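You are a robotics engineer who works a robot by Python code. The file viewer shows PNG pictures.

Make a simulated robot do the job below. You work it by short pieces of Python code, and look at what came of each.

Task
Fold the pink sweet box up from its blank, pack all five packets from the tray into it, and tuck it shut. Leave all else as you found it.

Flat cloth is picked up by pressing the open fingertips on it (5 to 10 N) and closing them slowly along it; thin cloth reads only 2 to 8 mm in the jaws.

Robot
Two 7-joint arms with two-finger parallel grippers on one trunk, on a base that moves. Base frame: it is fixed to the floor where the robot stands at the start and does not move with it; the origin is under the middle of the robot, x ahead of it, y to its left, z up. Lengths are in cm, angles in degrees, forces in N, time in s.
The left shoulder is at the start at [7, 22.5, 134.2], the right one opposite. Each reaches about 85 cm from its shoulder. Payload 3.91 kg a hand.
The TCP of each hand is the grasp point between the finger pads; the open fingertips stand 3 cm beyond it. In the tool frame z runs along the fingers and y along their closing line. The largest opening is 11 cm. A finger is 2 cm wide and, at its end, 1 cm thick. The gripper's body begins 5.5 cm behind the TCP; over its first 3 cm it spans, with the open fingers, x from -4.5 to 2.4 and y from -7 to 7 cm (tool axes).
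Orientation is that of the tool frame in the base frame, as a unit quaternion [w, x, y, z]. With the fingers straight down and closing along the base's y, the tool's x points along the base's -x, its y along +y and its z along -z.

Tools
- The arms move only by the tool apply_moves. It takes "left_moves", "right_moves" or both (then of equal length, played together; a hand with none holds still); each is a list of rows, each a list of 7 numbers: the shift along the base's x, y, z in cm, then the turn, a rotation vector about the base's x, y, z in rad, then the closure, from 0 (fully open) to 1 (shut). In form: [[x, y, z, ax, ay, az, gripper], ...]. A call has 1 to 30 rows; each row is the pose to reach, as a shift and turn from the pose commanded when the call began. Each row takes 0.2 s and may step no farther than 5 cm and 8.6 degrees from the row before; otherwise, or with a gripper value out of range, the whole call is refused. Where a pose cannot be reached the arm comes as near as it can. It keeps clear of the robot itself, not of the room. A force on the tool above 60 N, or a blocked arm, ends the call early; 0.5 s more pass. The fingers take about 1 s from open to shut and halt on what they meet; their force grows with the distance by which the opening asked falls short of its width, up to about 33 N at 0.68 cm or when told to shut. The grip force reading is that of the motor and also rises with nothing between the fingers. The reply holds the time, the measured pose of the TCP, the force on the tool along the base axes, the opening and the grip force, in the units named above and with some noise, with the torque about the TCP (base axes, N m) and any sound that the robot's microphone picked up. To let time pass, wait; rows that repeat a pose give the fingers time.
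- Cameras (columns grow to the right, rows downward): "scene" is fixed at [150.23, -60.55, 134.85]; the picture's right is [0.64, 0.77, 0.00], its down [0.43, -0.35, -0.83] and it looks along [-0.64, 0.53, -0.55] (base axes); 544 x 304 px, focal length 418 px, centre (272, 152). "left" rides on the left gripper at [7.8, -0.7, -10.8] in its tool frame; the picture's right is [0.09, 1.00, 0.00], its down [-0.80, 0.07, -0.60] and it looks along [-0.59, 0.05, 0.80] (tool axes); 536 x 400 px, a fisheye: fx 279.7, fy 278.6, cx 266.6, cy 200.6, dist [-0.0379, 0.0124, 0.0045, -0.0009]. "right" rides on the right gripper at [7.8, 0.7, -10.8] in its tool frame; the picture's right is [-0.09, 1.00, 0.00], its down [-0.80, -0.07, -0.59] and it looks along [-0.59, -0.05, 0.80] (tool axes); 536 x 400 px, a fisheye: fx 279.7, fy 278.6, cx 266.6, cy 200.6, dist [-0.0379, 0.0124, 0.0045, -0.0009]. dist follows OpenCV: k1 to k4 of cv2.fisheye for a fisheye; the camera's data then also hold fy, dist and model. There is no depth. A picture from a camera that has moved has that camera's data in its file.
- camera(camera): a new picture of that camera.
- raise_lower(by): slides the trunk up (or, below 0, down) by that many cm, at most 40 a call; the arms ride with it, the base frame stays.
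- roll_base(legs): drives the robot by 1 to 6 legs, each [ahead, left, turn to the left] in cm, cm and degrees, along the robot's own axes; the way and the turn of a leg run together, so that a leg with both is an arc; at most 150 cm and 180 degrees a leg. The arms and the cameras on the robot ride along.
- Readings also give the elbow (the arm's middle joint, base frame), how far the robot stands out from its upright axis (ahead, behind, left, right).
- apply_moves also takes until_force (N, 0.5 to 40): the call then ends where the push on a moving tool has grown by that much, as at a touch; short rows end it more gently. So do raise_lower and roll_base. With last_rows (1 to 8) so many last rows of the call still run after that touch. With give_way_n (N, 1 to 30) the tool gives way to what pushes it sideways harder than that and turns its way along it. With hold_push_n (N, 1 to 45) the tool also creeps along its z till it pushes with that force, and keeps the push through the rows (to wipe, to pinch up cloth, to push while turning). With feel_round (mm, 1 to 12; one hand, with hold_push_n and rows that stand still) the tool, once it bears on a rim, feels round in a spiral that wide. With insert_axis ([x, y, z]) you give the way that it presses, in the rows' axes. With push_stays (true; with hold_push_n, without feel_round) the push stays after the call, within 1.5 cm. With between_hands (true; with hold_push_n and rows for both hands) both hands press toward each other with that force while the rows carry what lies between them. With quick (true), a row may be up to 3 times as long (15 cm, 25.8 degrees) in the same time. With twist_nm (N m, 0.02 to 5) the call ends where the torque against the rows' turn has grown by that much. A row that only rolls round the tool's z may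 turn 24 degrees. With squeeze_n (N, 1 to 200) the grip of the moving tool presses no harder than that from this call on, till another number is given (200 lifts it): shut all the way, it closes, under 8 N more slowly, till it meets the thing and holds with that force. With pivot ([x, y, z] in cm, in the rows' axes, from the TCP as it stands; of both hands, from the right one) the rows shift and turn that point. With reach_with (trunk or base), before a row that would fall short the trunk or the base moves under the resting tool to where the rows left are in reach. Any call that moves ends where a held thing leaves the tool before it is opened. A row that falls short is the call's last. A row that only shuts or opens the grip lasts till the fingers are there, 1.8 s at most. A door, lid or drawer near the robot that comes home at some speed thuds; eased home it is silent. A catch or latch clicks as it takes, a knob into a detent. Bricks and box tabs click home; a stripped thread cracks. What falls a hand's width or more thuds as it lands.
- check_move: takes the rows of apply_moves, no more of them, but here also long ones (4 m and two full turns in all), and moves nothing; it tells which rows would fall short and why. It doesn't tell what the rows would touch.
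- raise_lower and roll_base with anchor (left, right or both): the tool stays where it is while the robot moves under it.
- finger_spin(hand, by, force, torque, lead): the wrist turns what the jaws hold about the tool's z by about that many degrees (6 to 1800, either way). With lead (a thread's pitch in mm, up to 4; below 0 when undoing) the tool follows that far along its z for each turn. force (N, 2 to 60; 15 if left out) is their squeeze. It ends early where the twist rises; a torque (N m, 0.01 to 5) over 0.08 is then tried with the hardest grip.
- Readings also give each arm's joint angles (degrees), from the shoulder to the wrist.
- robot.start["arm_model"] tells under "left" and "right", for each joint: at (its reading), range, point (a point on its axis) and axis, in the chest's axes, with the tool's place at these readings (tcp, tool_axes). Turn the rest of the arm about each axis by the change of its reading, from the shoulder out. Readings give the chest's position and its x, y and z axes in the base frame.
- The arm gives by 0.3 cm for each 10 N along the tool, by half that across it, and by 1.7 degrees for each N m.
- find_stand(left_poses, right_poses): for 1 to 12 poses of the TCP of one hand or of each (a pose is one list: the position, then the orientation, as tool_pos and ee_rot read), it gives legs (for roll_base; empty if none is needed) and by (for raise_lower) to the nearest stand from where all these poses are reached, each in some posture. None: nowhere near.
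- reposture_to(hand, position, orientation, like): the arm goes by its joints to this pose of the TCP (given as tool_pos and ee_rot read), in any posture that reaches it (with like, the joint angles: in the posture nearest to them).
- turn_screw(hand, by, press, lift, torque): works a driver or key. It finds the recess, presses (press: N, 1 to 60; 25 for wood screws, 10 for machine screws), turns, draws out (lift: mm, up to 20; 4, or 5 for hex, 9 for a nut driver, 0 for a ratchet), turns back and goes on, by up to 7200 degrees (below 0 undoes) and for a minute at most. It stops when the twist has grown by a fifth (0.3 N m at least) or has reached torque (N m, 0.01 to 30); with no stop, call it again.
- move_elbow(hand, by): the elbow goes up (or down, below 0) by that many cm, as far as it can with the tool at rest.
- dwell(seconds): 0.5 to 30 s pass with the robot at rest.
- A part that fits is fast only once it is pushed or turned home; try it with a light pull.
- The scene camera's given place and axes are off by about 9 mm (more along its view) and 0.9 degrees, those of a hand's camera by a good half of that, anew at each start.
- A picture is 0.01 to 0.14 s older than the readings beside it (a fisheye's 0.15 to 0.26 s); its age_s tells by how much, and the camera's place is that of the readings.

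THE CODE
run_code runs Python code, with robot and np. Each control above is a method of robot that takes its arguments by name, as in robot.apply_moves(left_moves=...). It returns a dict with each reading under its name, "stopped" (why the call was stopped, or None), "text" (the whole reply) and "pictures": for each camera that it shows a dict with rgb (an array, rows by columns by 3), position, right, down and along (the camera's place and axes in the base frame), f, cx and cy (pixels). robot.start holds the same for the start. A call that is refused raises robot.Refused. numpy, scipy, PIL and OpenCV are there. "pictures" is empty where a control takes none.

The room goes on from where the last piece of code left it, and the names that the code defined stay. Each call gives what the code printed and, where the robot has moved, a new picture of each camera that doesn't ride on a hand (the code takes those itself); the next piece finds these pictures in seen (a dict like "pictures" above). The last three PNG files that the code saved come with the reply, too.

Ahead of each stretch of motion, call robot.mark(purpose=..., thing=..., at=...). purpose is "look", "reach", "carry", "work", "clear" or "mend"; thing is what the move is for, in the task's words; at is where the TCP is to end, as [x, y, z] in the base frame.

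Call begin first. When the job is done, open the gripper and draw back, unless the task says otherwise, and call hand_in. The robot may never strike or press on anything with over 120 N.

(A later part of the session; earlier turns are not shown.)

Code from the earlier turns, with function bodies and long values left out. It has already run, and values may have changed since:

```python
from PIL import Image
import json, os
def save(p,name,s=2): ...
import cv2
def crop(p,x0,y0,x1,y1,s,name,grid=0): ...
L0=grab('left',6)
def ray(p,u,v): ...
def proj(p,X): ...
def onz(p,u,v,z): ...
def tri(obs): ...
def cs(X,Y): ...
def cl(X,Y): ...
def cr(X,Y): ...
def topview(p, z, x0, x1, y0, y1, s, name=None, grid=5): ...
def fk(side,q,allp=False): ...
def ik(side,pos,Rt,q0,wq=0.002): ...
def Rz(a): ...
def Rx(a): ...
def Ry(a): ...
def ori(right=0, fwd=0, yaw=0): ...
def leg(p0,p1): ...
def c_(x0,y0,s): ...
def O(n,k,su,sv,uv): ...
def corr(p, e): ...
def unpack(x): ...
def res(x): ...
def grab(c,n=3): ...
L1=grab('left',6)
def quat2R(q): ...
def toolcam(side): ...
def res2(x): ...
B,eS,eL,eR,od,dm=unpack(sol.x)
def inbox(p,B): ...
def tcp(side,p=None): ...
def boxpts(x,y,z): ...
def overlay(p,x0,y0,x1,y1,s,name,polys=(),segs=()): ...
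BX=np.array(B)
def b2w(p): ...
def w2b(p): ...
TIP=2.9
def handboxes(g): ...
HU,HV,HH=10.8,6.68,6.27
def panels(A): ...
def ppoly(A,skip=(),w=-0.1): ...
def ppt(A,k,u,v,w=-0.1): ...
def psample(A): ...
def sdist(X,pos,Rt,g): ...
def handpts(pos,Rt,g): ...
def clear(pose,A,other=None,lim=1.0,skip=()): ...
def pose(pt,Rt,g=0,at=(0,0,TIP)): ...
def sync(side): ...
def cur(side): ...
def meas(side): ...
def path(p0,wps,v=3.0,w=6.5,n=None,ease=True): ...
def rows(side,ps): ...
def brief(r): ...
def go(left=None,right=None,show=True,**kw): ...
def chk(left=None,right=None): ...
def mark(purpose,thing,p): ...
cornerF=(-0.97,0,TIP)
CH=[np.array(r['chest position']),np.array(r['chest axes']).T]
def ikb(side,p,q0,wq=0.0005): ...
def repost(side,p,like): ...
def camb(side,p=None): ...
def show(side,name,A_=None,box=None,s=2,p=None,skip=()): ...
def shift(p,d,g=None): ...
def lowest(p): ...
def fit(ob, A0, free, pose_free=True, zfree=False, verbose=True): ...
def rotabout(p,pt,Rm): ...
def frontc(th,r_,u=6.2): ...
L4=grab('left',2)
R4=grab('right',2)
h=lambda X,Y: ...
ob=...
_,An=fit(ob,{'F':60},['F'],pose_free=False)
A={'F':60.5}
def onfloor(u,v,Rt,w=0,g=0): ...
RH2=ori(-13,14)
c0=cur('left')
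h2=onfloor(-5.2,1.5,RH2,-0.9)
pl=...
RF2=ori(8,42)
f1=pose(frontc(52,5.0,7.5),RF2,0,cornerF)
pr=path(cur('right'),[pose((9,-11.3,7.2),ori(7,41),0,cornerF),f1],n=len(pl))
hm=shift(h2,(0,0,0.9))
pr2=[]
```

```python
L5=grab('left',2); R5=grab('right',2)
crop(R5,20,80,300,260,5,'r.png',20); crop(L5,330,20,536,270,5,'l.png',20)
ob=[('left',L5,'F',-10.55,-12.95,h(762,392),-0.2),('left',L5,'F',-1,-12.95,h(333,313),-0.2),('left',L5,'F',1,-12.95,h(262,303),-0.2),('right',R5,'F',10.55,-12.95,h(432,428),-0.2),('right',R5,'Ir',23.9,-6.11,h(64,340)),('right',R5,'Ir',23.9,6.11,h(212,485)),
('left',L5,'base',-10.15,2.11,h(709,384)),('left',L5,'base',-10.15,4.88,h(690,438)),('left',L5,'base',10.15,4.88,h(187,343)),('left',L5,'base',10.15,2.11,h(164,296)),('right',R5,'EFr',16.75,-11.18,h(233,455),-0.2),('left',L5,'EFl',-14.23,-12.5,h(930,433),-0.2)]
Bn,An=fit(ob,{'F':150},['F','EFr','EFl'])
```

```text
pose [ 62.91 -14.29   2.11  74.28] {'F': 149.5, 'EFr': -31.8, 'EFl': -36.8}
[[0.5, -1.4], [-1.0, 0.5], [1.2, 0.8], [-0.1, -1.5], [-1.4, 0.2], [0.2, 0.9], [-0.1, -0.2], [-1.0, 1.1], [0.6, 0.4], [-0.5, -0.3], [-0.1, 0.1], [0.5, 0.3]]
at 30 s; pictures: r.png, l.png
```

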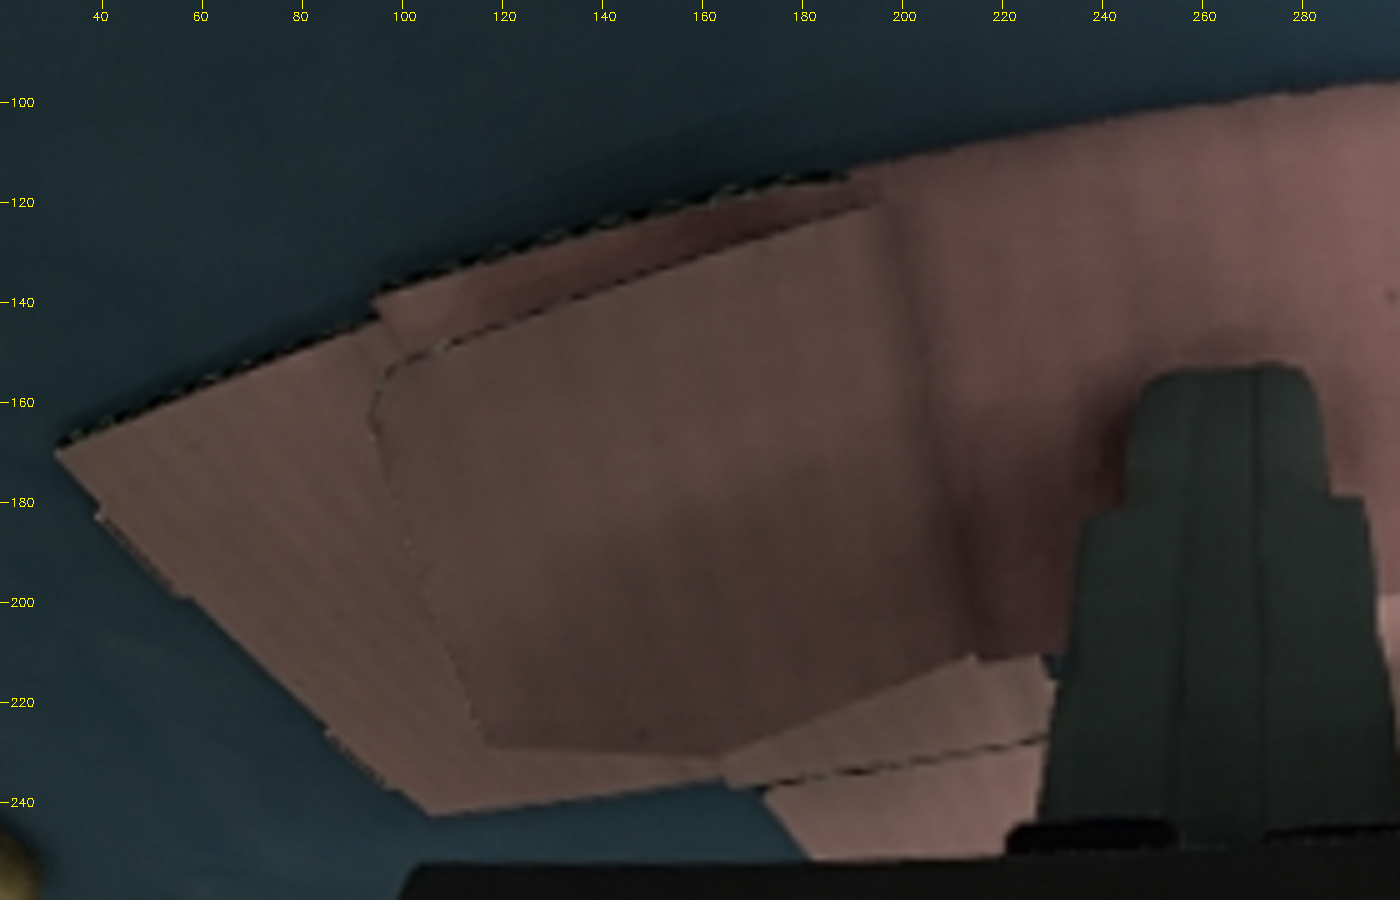

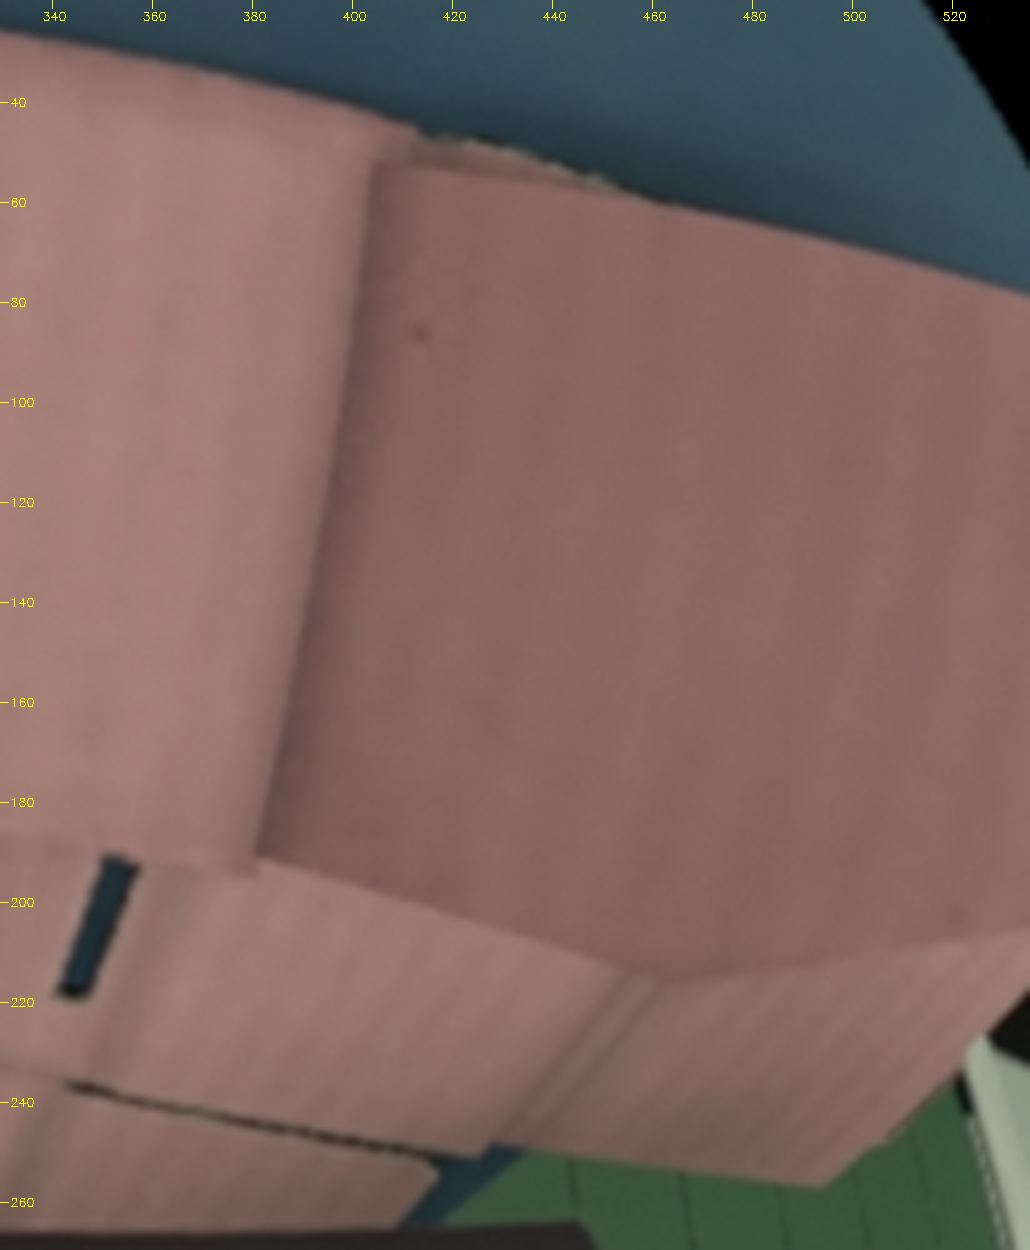

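```python
r0=cur('right')
tgt=pose((11,-7.5,9.8),ori(8,33),0,cornerF)
pr=path(r0,[pose(frontc(130,5.05,7.5),ori(8,24),0,cornerF),pose(frontc(100,5.3,7.5),ori(8,28),0,cornerF),pose(frontc(78,6.2,8.0),ori(8,31),0,cornerF),tgt],v=1.8)
mark('clear','front wall of the pink sweet box',tgt)
BX[:3]=Bn[:3]
```

```text
at 30 s; pictures: none, as the robot has not moved
```

```python
r0=cur('right')
pr=path(r0,[pose(frontc(130,5.05,7.5),ori(8,24),0,cornerF),pose(frontc(100,5.3,7.5),ori(8,28),0,cornerF),pose(frontc(78,6.2,8.0),ori(8,31),0,cornerF),tgt],v=1.8)
r=go(None,pr)
R6=grab('right',2);L6=grab('left',2)
show('right','r.png',{'F':85},p=R6); show('left','l.png',{'F':85},p=L6);
```

```text
right off [-0.28 -0.2   0.02] 0.2 deg
t=31.5 stopped=None
 left tip [-5.17  1.35  0.23] F [-3.86 -4.16 22.1 ] gap 0.00 grip 25.6 q [ 23  18 -52  72 -33 -48  92]
 right tip [10.7  -8.33  9.38] F [-0.03 -0.8   1.4 ] gap 0.00 grip 25.3 q [ 22  55 -68 109 -16 -38  78]
 | right joints allow a turn about the tool's z of: [170.0, -290.0]
 | chest position: [51.79, -62.21, 134.35]
at 32 s; pictures: scene, r.png, l.png
```

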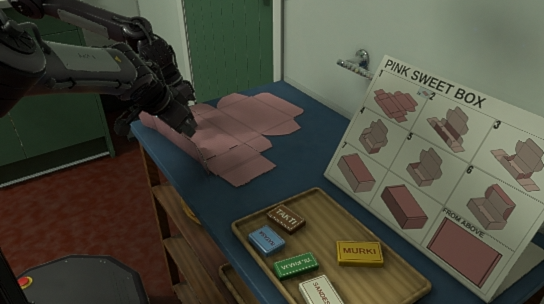

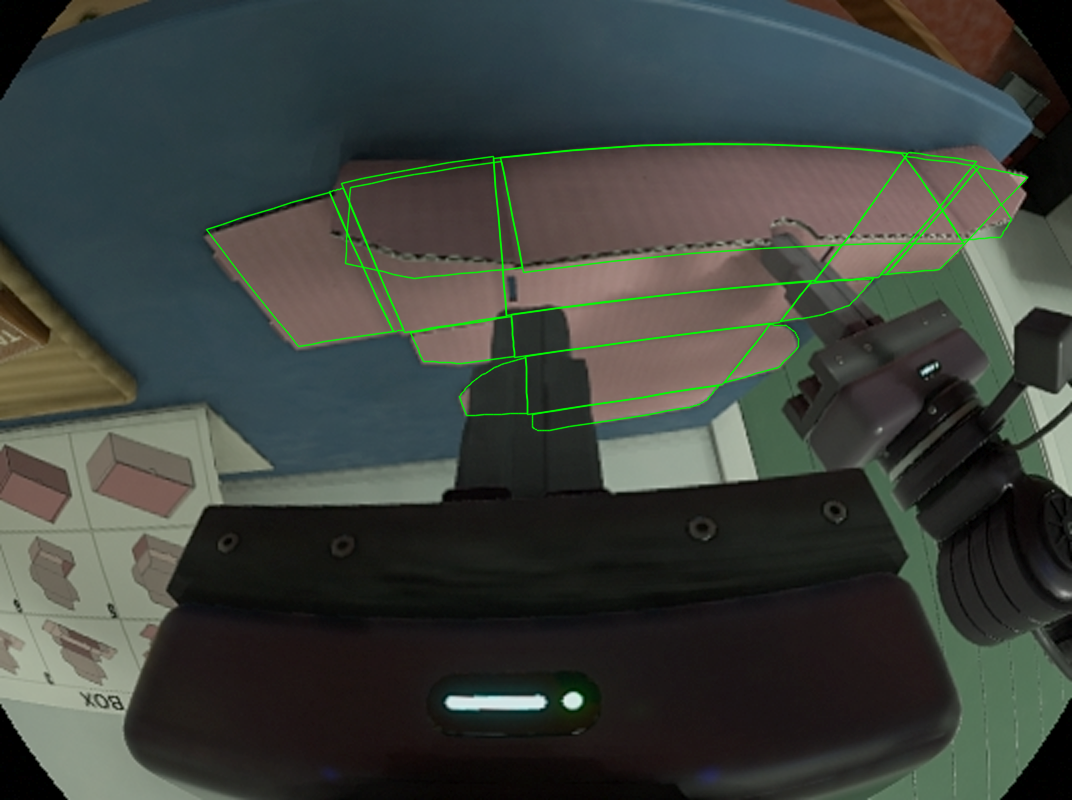

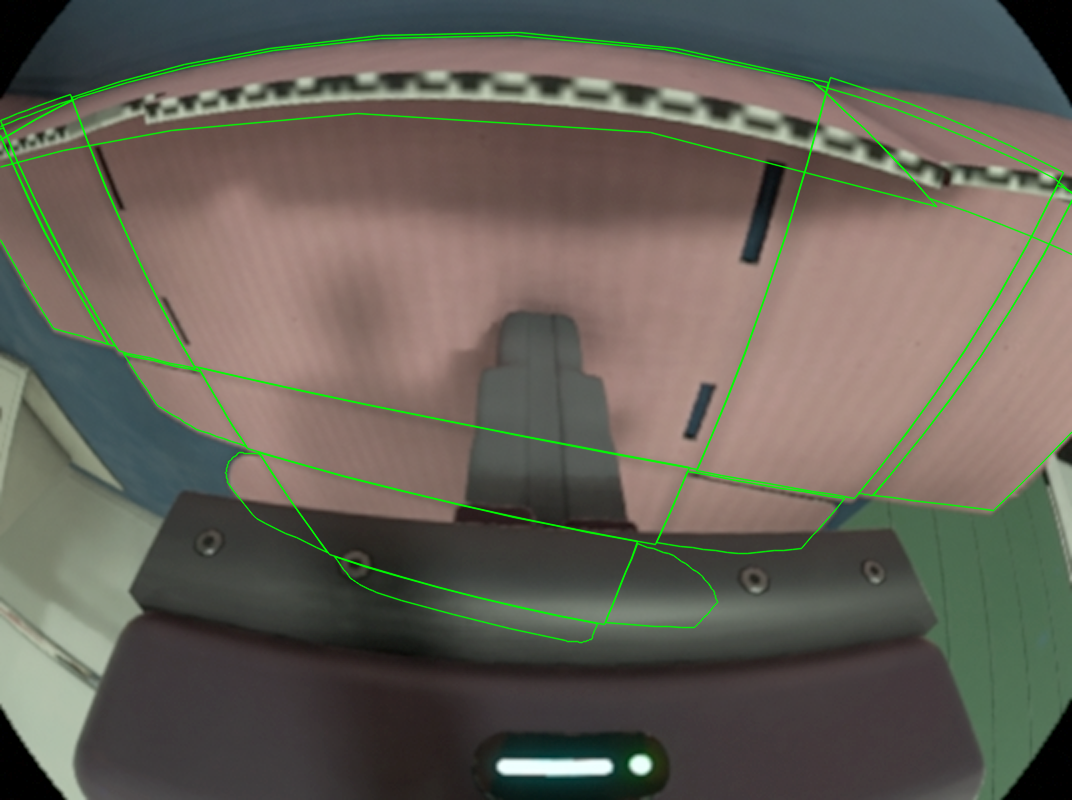

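```python
ob=[('left',L6,'F',-10.55,-12.95,h(944,177),-0.1),('left',L6,'F',-1,-12.95,h(146,107),-0.1),('right',R6,'F',1,-12.95,h(772,241),-0.1),('right',R6,'F',-1,-12.95,h(822,237),-0.1),('right',R6,'F',10.55,-12.95,h(520,265),-0.1),('right',R6,'EFr',16.75,-11.18,h(331,231),-0.1),('right',R6,'EFr',14.23,-12.5,h(400,256),-0.1),('right',R6,'EFl',-16.75,-11.18,h(1026,195),-0.1),('right',R6,'EFl',-14.23,-12.5,h(1005,224),-0.1)]
_,An=fit(ob,{'F':83},['F','EFr','EFl'],pose_free=False)
show('right','r.png',An,p=R6,box=(80,50,536,230),s=3);
```

```text
pose [ 62.91 -14.29   2.11  74.28] {'F': 82.6, 'EFr': -12.5, 'EFl': -14.0}
[[3.4, -0.4], [-1.5, 1.5], [2.0, 0.2], [-1.9, 1.3], [0.7, 0.1], [2.7, 0.0], [4.9, -0.1], [-0.2, 1.0], [2.7, -1.5]]
at 32 s; pictures: r.png
```

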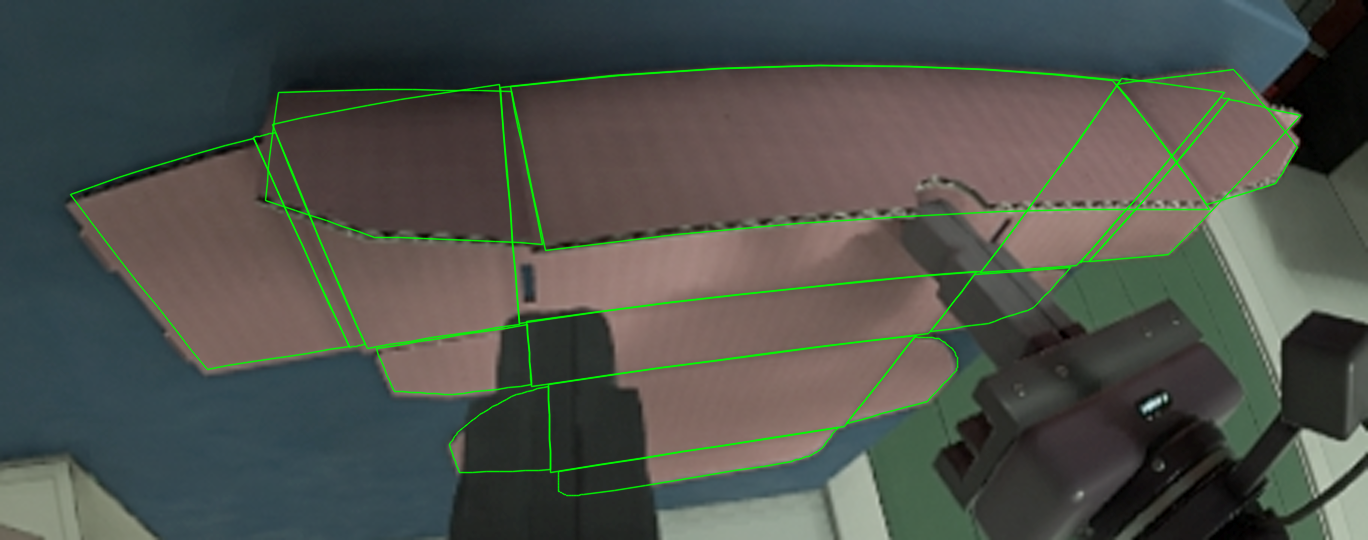

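```python
A={'F':82.6,'EFr':-12.5,'EFl':-14}
BX0=BX.copy()
DR=np.array([-5.6,-1.6,0])
def axori(a,c=(0,-1,0)):
    z=-np.array(a,float); z/=np.linalg.norm(z); x=np.array(c,float); x-=z*(x@z); x/=np.linalg.norm(x); return np.array([x,np.cross(z,x),z]).T
def touch(p,A_,names,n,gap=0.0):
    # slide pose along n (pointing away from the panel) until it just touches the named panels
    S=psample(A_); X=np.vstack([S[k] for k in names]); n=np.array(n,float)
    q=shift(p,n*4)
    for i in range(40):
        d=min(sdist(X,*q).values())-0.1-gap
        if abs(d)<0.005: break
        q=shift(q,-n*min(d,0.5)*0.9)
    return q
def backp(Bd,u,r_,a,Lr=0):
    t=np.radians(Bd); n=np.array([0,np.sin(t),-np.cos(t)]); pt=np.array([u,HV+r_*np.cos(t),-0.1+r_*np.sin(t)])
    return touch(pose(pt,axori(a)),{'B':Bd,'L':Lr},['B','L','Dl'],n)
sched=[(0,-12.4,14.3,(-0.85,-0.35,0.38)),(8,-12.2,14.3,(-0.87,-0.32,0.36)),(18,-11.2,14.3,(-0.9,-0.22,0.33)),(30,-10,14.2,(-0.93,-0.08,0.32)),(42,-9.2,13.8,(-0.92,0.1,0.33)),(54,-8.8,12.8,(-0.89,0.24,0.38)),(66,-8.8,11.5,(-0.85,0.3,0.43)),(78,-8.8,10,(-0.82,0.3,0.48)),(90,-8.8,8.4,(-0.79,0.28,0.53)),(101,-8.8,6.8,(-0.77,0.25,0.57)),(111,-8.8,5.4,(-0.75,0.23,0.6)),(121,-8.8,5.0,(-0.74,0.22,0.62)),(130,-8.8,4.9,(-0.73,0.22,0.64)),(138,-8.8,4.8,(-0.72,0.22,0.65)),(144,-8.8,4.7,(-0.72,0.22,0.66)),(149,-8.8,4.7,(-0.72,0.22,0.66))]
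BX[:2]=b2w(DR)[:2]
RHr=ori(20,17); hr=onfloor(4.5,-3.6,RHr,0)
print(clear(hr,A,skip=['base']))
for dz in (0,8,12):
    CH[0][2]=134.3-dz; q=[23,18,-52,72,-33,-48,92]; o=[]
    for s_ in sched:
        p=backp(*s_); q,e,mg,el=ikb('left',p,q,0.003); o.append('%.1f/%d'%(e,mg))
    print(dz,o,ikb('right',hr,[22,40,-60,90,-20,-40,80])[:3])
for s_ in sched:
    Bd=s_[0]; Lr=0
    while Lr>-60 and any(min(sdist(psample({'B':Bd,'L':Lr})[k],*hr).values())<0.1 for k in('L','T','Dr')): Lr-=2
    p=backp(*s_,Lr=Lr); Aq=dict(A,B=Bd,L=Lr,EBl=-35*max(0,Bd-125)/25)
    print(Bd,Lr,p[0]+p[1][:,2]*TIP,clear(p,Aq,hr))
BX[:]=BX0
```

```text
['F/body 0.1', 'EFr/body -0.1', 'table 0.1']
0 ['4.8/5', '4.5/5', '4.7/5', '4.6/5', '4.0/5', '2.7/5', '0.5/5', '0.0/29', '0.0/36', '0.0/41', '0.0/46', '0.0/48', '0.0/45', '0.0/43', '0.0/41', '0.0/40'] (array([ 22.69,  24.82, -57.23,  77.  , -39.61, -31.16,  78.08]), np.float64(0.00015686885993414378), np.float64(44.39026020172154))
8 ['0.3/6', '0.1/6', '0.5/5', '0.7/5', '0.5/5', '0.0/21', '0.0/37', '0.0/40', '0.0/45', '0.0/43', '0.0/42', '0.0/40', '0.0/39', '0.0/38', '0.0/37', '0.0/36'] (array([ 30.89,  31.84, -61.53,  91.73, -50.07, -33.03,  96.57]), np.float64(0.000438430128947729), np.float64(33.9297800293263))
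12 ['0.0/27', '0.0/28', '0.0/22', '0.0/19', '0.0/21', '0.0/30', '0.0/38', '0.0/35', '0.0/35', '0.0/36', '0.0/36', '0.0/36', '0.0/35', '0.0/34', '0.0/34', '0.0/34'] (array([ 39.84,  35.34, -68.18,  97.98, -53.82, -30.51, 108.19]), np.float64(0.0006287287446975669), np.float64(30.17992804017952))
0 0 [-12.4   20.98  -2.96] ['Il/cam -0.5', 'Dl/fing-1 0.0', 'table -3.2']
8 0 [-12.2   21.27  -1.19] ['Il/cam 0.9', 'Dl/fing-1 0.0', 'table -1.9']
18 0 [-11.2   21.35   1.02] ['Dl/fing-1 0.0', 'table 0.3']
30 0 [-10.    20.79   3.86] ['Dl/fing-1 0.0']
42 0 [-9.2  18.9   6.95] ['Dl/fing-1 0.0']
54 0 [-8.8  16.05  8.92] ['L/tip-1 0.9', 'Dl/carr-1 0.0']
66 0 [-8.8  12.48  9.9 ] ['L/tip-1 0.0', 'Dl/tip-1 0.1']
78 0 [-8.8  10.02  9.41] ['L/tip-1 0.2', 'Dl/body 0.0']
90 0 [-8.8  7.7  8.3] ['L/tip-1 0.0', 'Dl/tip+1 0.0']
101 0 [-8.8   6.41  6.77] ['B/tip+1 0.1', 'L/tip+1 0.0', 'EBl/tip+1 0.8', 'Dl/tip+1 0.0']
111 0 [-8.8   5.76  5.33] ['B/tip+1 0.0', 'L/tip-1 0.3', 'EBl/tip+1 0.4', 'Dl/tip+1 0.5']
121 -4 [-8.8   4.93  4.68] ['B/tip+1 0.0', 'L/tip-1 0.4', 'EBl/tip+1 0.4', 'Dl/tip-1 0.7']
130 -16 [-8.8   4.26  4.26] ['B/tip+1 0.0', 'L/tip-1 0.6', 'EBl/tip+1 0.4', 'Dl/tip+1 0.8']
138 -26 [-8.8   3.71  3.78] ['B/tip+1 0.0', 'L/tip-1 0.6', 'EBl/tip+1 0.5', 'Dl/tip+1 0.9']
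144 -34 [-8.8   3.36  3.32] ['B/tip+1 0.0', 'L/tip-1 0.7', 'EBl/tip+1 0.5', 'Dl/tip+1 0.9']
149 -40 [-8.8   3.07  3.02] ['B/tip+1 0.0', 'L/tip+1 0.7', 'EBl/fing+1 0.4', 'Dl/tip+1 0.9']
at 32 s; pictures: none, as the robot has not moved
```

```python
mark('reach','lid of the pink sweet box',cur('left'))
r=robot.raise_lower(by=-12,anchor='both'); brief(r)
ml=meas('left'); print(ml[0]-cur('left')[0], meas('right')[0]-cur('right')[0])
```

```text
t=33.9 stopped=None
 left tip [-5.16  1.35  0.23] F [-4.1  -2.55 22.1 ] gap 0.00 grip 25.1 q [ 21  16 -35  90 -63 -64 109]
 right tip [10.76 -8.37  9.54] F [-1.34 -0.95  0.1 ] gap 0.00 grip 26.0 q [ 30  62 -57 126 -44 -42 103]
 | chest position: [51.68, -62.12, 122.21]
[0.11 0.23 0.97] [-0.22 -0.1   0.23]
at 34 s; pictures: scene
```

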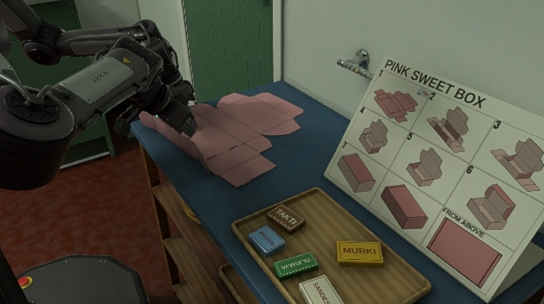

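```python
c0=cur('left')
DR=np.array([-5.8,-1.5,0])
l_end=shift(c0,DR+[0,0,0.35])
pl=[shift(c0,(0,0,0.35))]+path(shift(c0,(0,0,0.35)),[l_end],n=7)
RHr=ori(20,10)
def hR(w): return onfloor(3.3+DR[0],-2.0+DR[1],RHr,w)
pr=path(cur('right'),[shift(hR(7.5),(3,0,0)),hR(0.7)],n=11)+[hR(w) for w in (0.25,-0.2,-0.6,-0.9)]
pl=pl+[pl[-1]]*(len(pr)-len(pl))
for i,(a_,b_) in enumerate(zip(pl,pr)):
    d=(a_[0]-c0[0])*[1,1,0]; print(clear(shift(b_,-d),A,shift(a_,-d),skip=['base']))
chk(pl,pr)
```

```text
[]
[]
[]
[]
[]
[]
[]
[]
[]
['hand/body 3.6']
['table 0.8', 'hand/body 3.2']
['table 0.4', 'hand/body 3.1']
['table -0.1', 'hand/body 3.0']
['table -0.5', 'hand/body 2.8']
['table -0.8', 'hand/body 2.8']
every row is in reach
at 34 s; pictures: scene
```

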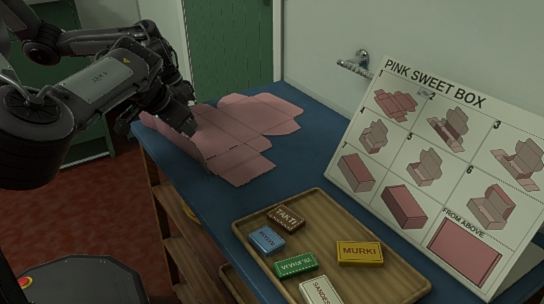

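```python
mark('carry','blank of the pink sweet box (slide the lid flap over the table edge)',l_end)
r=go(pl,pr)
BX[:2]=b2w(DR)[:2]
R7=grab('right',2);L7=grab('left',2)
show('right','r.png',A,p=R7); show('left','l.png',A,p=L7); show('scene','s.png',A,box=(90,60,320,200),s=6);
```

```text
left off [0.42 0.1  0.6 ] 1.0 deg
  right off [-0.22 -0.12  0.92] 0.3 deg
t=37.1 stopped=None
 left tip [-10.72  -0.13   0.35] F [ 4.92  3.22 11.9 ] gap 0.00 grip 25.5 q [ 14  24 -30  98 -65 -60 110]
 right tip [-2.78 -3.5   0.35] F [ 3.27 -3.72 19.4 ] gap 0.00 grip 25.7 q [ 48  28 -73  88 -61 -24 116]
 | left joints allow a turn about the tool's z of: [350.0, -170.0]
 | right joints allow a turn about the tool's z of: [100.0, -330.0]
 | chest position: [51.84, -62.08, 122.35]
at 37 s; pictures: scene, r.png, l.png, s.png
```

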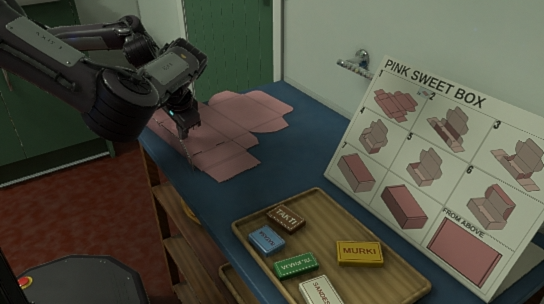

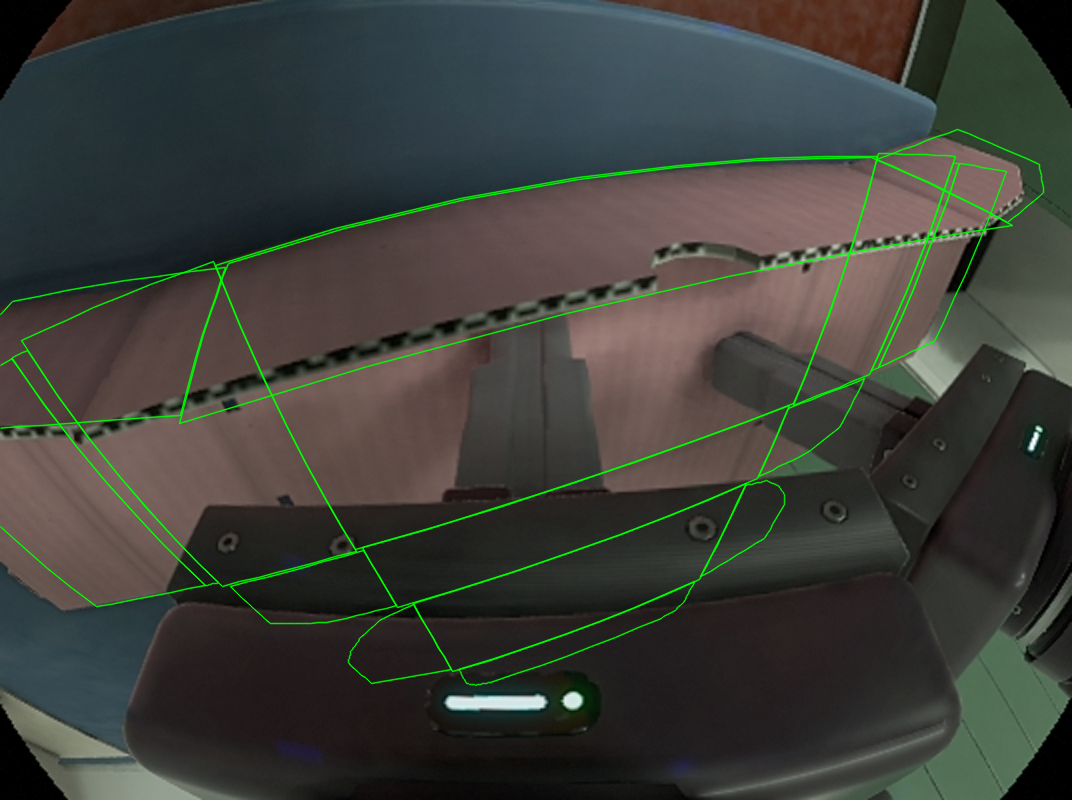

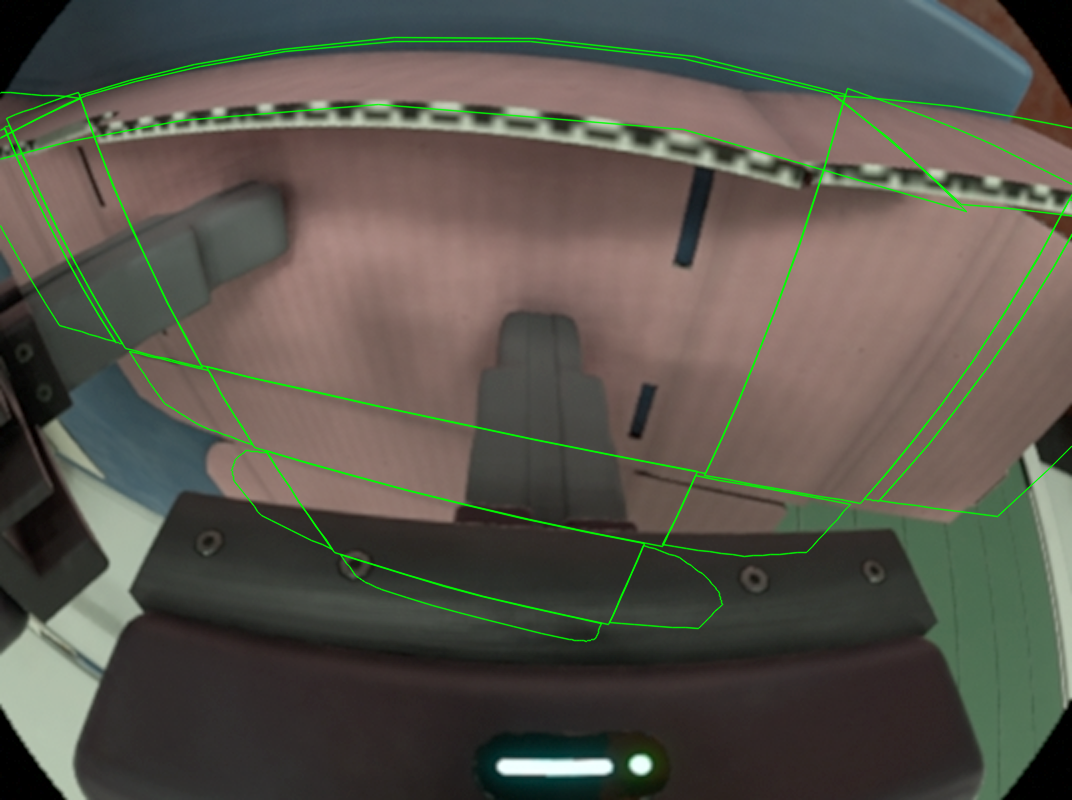

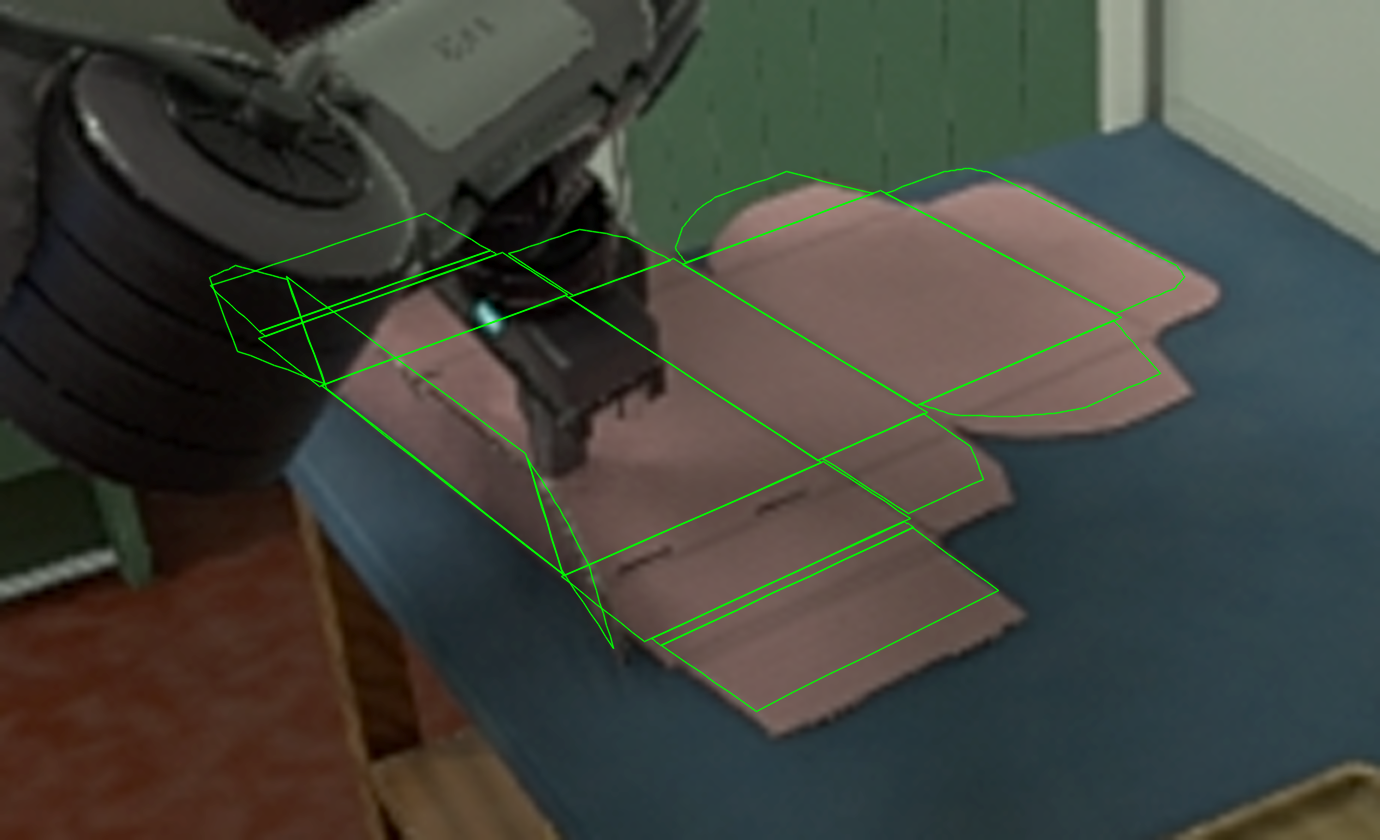

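```python
S7=grab('scene',4); b=c_(90,60,6)
ob=[('left',L7,'base',-10.15,-2.11,h(682,267)),('left',L7,'base',-10.15,2.11,h(650,385)),('left',L7,'base',-10.15,4.88,h(635,438)),('left',L7,'base',10.15,-2.11,h(103,206)),('left',L7,'base',-10.53,6.83,h(635,472)),
('left',L7,'F',-10.55,-12.95,h(807,176),-0.1),('left',L7,'F',-1,-12.95,h(100,128),-0.1),('right',R7,'F',1,-12.95,h(655,283),-0.1),('right',R7,'F',-1,-12.95,h(762,263),-0.1),('right',R7,'F',10.55,-12.95,h(79,438),-0.1),('right',R7,'Ir',23.9,6.11,h(62,610)),
('scene',S7,'Ir',23.9,-6.11,b(775,737)),('scene',S7,'Ir',23.9,6.11,b(1026,615)),('scene',S7,'Dr',15.1,23.36,b(1195,394)),('scene',S7,'Dl',-15.1,23.36,b(822,184))]
Bn,An=fit(ob,A,['F'])
BX[:3]=Bn[:3]; A=An
topview(inbox(corr(L0,eL),BX),-0.2,-25,5,-14,34,22,'t1.png',2)
topview(inbox(corr(L1,eL),BX),-0.2,-25,5,-14,34,22,'t2.png',2)
topview(inbox(corr(S7,eS),BX),-0.2,-25,5,-14,34,22,'t3.png',2)
im=np.hstack([np.array(Image.open(n)) for n in('t1.png','t2.png','t3.png')]); Image.fromarray(im).save('t.png'); os.remove('t1.png');os.remove('t2.png');os.remove('t3.png')
```

```text
pose [ 59.12 -15.57   0.66  74.28] {'F': 79.6, 'EFr': -12.5, 'EFl': -14}
[[-0.4, 0.4], [0.1, -1.0], [-0.4, 0.0], [0.5, 0.2], [-0.0, -0.2], [1.6, -0.3], [-3.4, 1.8], [4.7, -0.0], [-2.0, 1.4], [-0.7, -0.4], [-0.2, 0.3], [0.5, -0.4], [0.1, -0.1], [0.2, -0.1], [0.4, -0.3]]
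at 37 s; pictures: t.png
```

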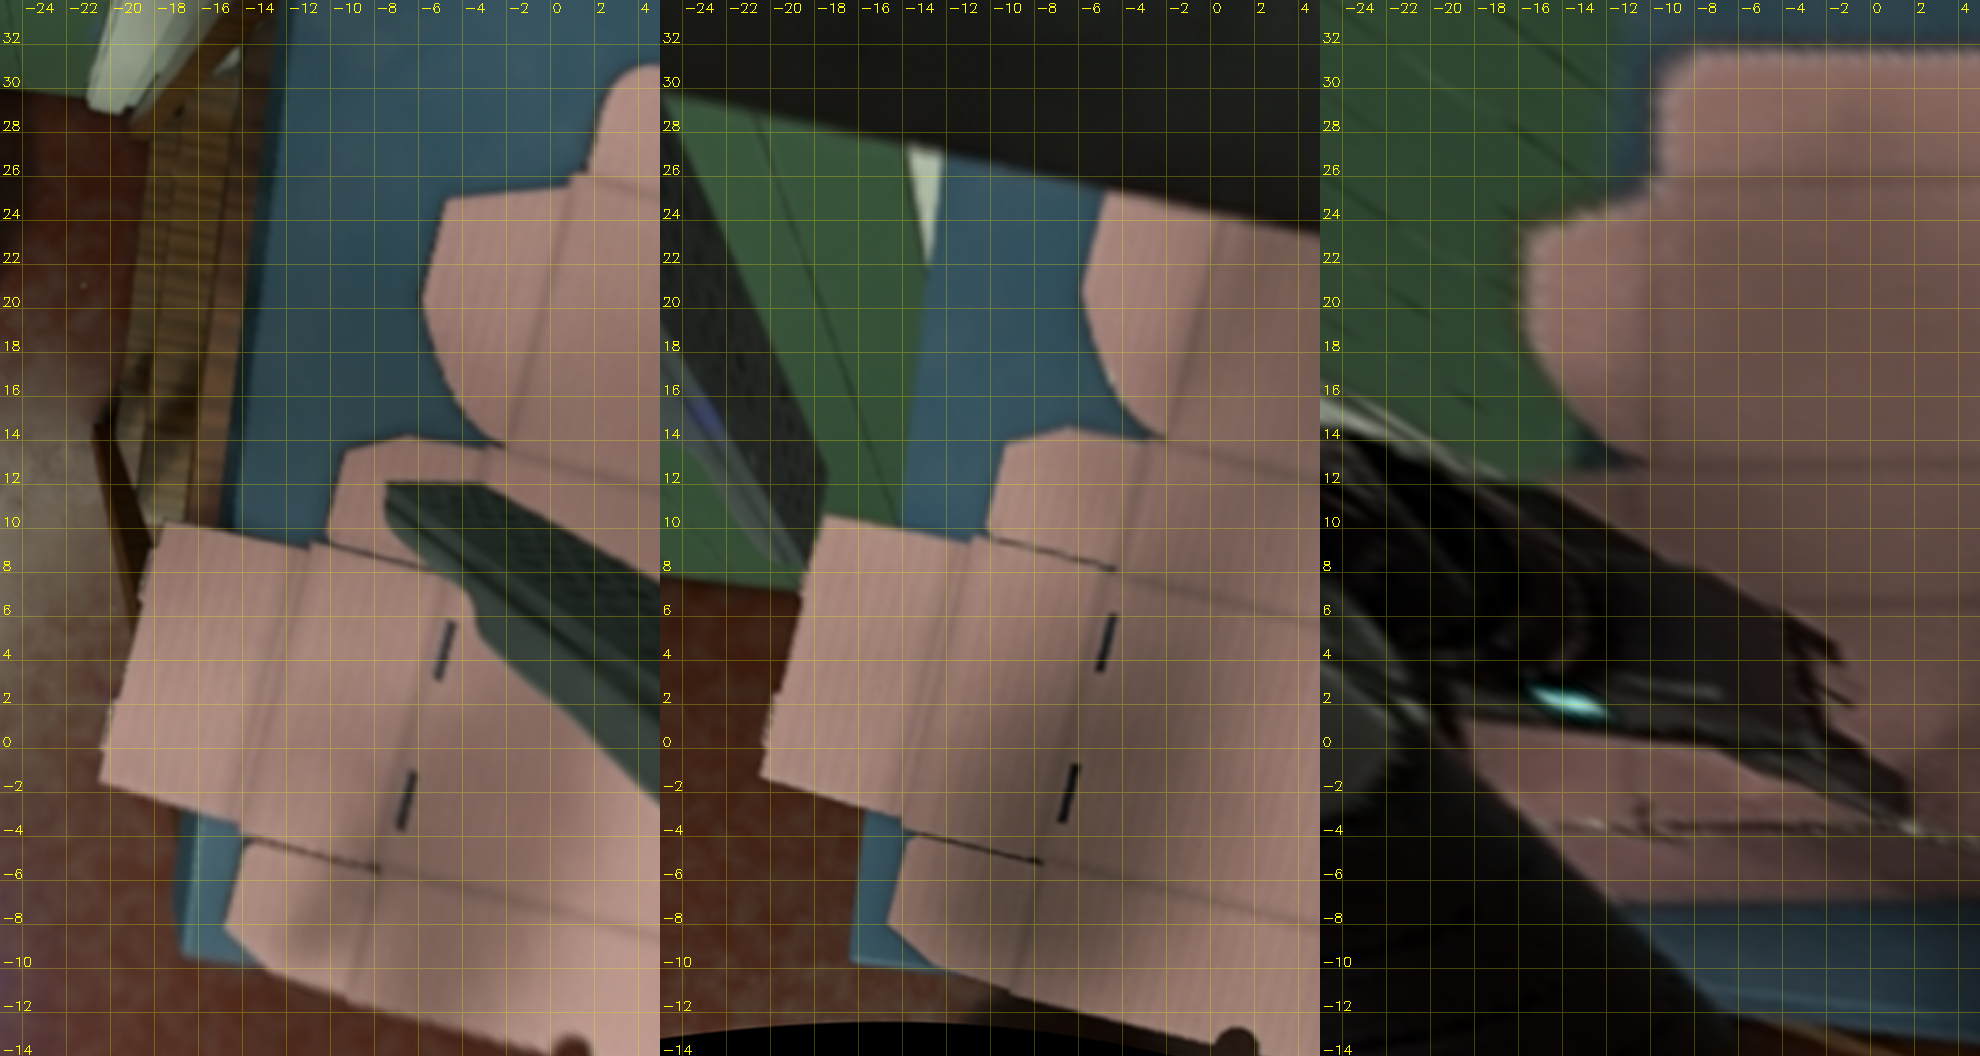

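```python
p_a=b2w((-16.4,-9.9,0))[:2]; p_b=b2w((-12.8,22,0))[:2]; print(p_a,p_b)
TABLE=np.array([p_a,[142,-36.0],[148,19],p_a+(p_b-p_a)*1.72],np.float32)
def tabledist(p):
    H=handpts(*p); o=[]
    for x in H[H[:,2]<3]:
        d=-cv2.pointPolygonTest(TABLE,tuple(float(t) for t in b2w(x)[:2]),True); z=x[2]+0.2
        o.append(max(d,z) if min(d,z)<0 else np.hypot(d,z))
    return min(o) if o else 3
CH=[np.array(r['chest position']),np.array(r['chest axes']).T]
def backp(Bd,u,r_,a,Lr=0,c=(0,-1,0)):
    t=np.radians(Bd); n=np.array([0,np.sin(t),-np.cos(t)]); pt=np.array([u,HV+r_*np.cos(t),-0.1+r_*np.sin(t)])
    Rt=axori(a,c); p=touch(pose(pt,Rt),{'B':Bd,'L':Lr},['B','L','Dl'],n); return p
sched=[(0,-13.9,15.0,(-0.9,-0.25,0.33)),(5,-13.8,15.0,(-0.9,-0.25,0.33)),(10,-13.1,15.0,(-0.91,-0.22,0.32)),(16,-12,14.8,(-0.92,-0.17,0.31)),(24,-10.8,14.5,(-0.93,-0.1,0.31)),(33,-9.8,14.2,(-0.93,0,0.32)),(43,-9.0,13.8,(-0.92,0.12,0.33)),(54,-8.6,12.8,(-0.88,0.26,0.37)),(66,-8.6,11.5,(-0.84,0.35,0.42)),(78,-8.6,10,(-0.81,0.37,0.47)),(90,-8.6,8.4,(-0.78,0.33,0.53)),(101,-8.6,7.0,(-0.77,0.28,0.57)),(111,-8.6,5.5,(-0.75,0.24,0.6)),(121,-8.6,5.0,(-0.74,0.22,0.62)),(130,-8.6,4.9,(-0.73,0.22,0.64)),(138,-8.6,4.8,(-0.72,0.22,0.65)),(144,-8.6,4.7,(-0.72,0.22,0.66)),(149,-8.6,4.7,(-0.72,0.22,0.66))]
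hr=meas('right'); q=r['left_joint angles']; PB=[]
for s_ in sched:
    Bd=s_[0]; p=backp(*s_,c=(0,-1,0.35*max(0,1-Bd/45))); PB.append(p); q,e,mg,el=ikb('left',p,q,0.003)
    Aq=dict(A,B=Bd,EBl=-35*max(0,Bd-125)/25)
    print(Bd,p[0]+p[1][:,2]*TIP,'%.1f %.1f/%d'%(tabledist(p),e,mg),clear(p,Aq,hr),clear(hr,Aq,skip=['base','F','EFr']))
b_pre=shift(PB[0],(-2.6,0,-0.5))
c0=cur('left')
pl=path(c0,[shift(c0,(-0.5,0.3,2.5)),pose((-13,10,8),axori((-0.55,-0.25,0.8),(0,-1,0.1))),pose((-18,19.5,3.0),axori((-0.85,-0.25,0.45),(0,-1,0.3))),b_pre],v=3.2,w=7)
for p in pl: print(p[0]+p[1][:,2]*TIP,'%.1f'%tabledist(p),clear(p,A,hr))
chk(pl)
```

```text
[ 42.84 -25.66] [46.07  6.28]
0 [-13.9   21.68  -1.81] 0.5 0.6/5 ['Dl/tip-1 0.0'] ['table 0.1']
5 [-13.8   21.78  -0.63] 0.5 0.1/6 ['Dl/tip-1 0.0'] ['table 0.1']
10 [-13.1   21.91  -0.11] -0.0 0.4/5 ['Dl/fing-1 0.0', 'table -0.1'] ['table 0.1']
16 [-12.    21.75   1.03] 0.3 0.5/5 ['Dl/fing-1 0.0', 'table 0.3'] ['table 0.1']
24 [-10.8   21.31   2.68] 2.0 0.4/5 ['Dl/fing-1 0.0'] ['table 0.1']
33 [-9.8  20.39  4.86] 6.7 0.2/6 ['Dl/fing-1 0.0'] ['table 0.1']
43 [-9.   18.82  7.12] 3.0 0.0/13 ['Dl/carr-1 0.0'] ['table 0.1']
54 [-8.6  15.91  9.02] 3.0 0.0/26 ['L/tip-1 0.7', 'Dl/carr-1 0.0'] ['table 0.1']
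66 [-8.6  12.45  9.92] 3.0 0.0/34 ['L/tip-1 0.0', 'Dl/tip-1 0.1'] ['table 0.1']
78 [-8.6   9.78  9.46] 3.0 0.0/37 ['L/tip-1 0.0', 'Dl/tip-1 0.3'] ['table 0.1']
90 [-8.6   7.67  8.3 ] 3.0 0.0/41 ['L/tip-1 0.0', 'Dl/tip+1 0.1'] ['table 0.1']
101 [-8.6   6.38  6.97] 3.0 0.0/39 ['B/tip+1 0.3', 'L/tip+1 0.0', 'Dl/tip+1 0.1'] ['table 0.1']
111 [-8.6   5.79  5.45] 3.0 0.0/39 ['B/tip+1 0.0', 'L/tip-1 0.3', 'EBl/tip+1 0.6', 'Dl/tip+1 0.6'] ['L/wrist 0.7', 'T/wrist -0.3', 'Dr/wrist 0.8', 'table 0.1']
121 [-8.6   4.9   4.66] 3.0 0.0/38 ['B/tip+1 0.0', 'L/tip-1 0.4', 'EBl/tip+1 0.5', 'Dl/tip+1 0.7'] ['L/flange -1.7', 'T/wrist -4.2', 'Dr/flange -0.9', 'table 0.1']
130 [-8.6   4.22  4.23] 3.0 0.0/37 ['B/tip+1 0.0', 'L/tip-1 0.5', 'EBl/tip+1 0.5', 'Dl/tip+1 0.9'] ['L/body -2.1', 'T/flange -1.8', 'Dr/body -1.3', 'table 0.1']
138 [-8.6   3.69  3.75] 3.2 0.0/35 ['B/tip+1 0.0', 'L/tip-1 0.6', 'EBl/tip+1 0.6', 'Dl/tip+1 1.0'] ['L/body -2.4', 'T/cam -1.3', 'Dr/body -1.4', 'table 0.1']
144 [-8.6   3.38  3.36] 2.8 0.0/35 ['B/tip+1 0.0', 'L/tip-1 0.7', 'EBl/tip+1 0.6'] ['L/body -1.5', 'T/cam -2.1', 'Dr/body -0.8', 'table 0.1']
149 [-8.6   3.09  3.06] 2.5 0.0/34 ['B/tip+1 0.0', 'L/tip+1 0.7', 'EBl/fing+1 0.5'] ['L/body -0.7', 'T/cam -1.6', 'Dr/body -0.3', 'table 0.1']
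[-7.45  0.88  1.1 ] 0.9 ['base/tip+1 0.7', 'table 0.9', 'hand/body 2.7']
[-8.28  1.65  3.4 ] 3.2 []
[-9.57  3.66  5.32] 3.0 []
[-11.07   6.38   6.89] 3.0 []
[-12.51   9.08   7.86] 3.0 []
[-13.73  11.26   7.97] 3.0 []
[-15.09  13.39   7.44] 3.0 []
[-16.41  15.46   6.43] 3.0 []
[-17.45  17.36   5.1 ] 3.0 []
[-17.98  19.     3.57] 5.7 []
[-17.79  20.3    1.7 ] 4.8 []
[-16.97  21.33  -1.08] 3.4 []
[-16.5   21.68  -2.31] 3.0 []
left hand would fall short: row 13 (row 13: the arm is stretched; short by 1.0 cm and 1.0 degrees; the last pose is in reach with the trunk moved by -10.0 cm; with reach_with the robot looks for a place from which the rows are in reach)
at 37 s; pictures: scene
```

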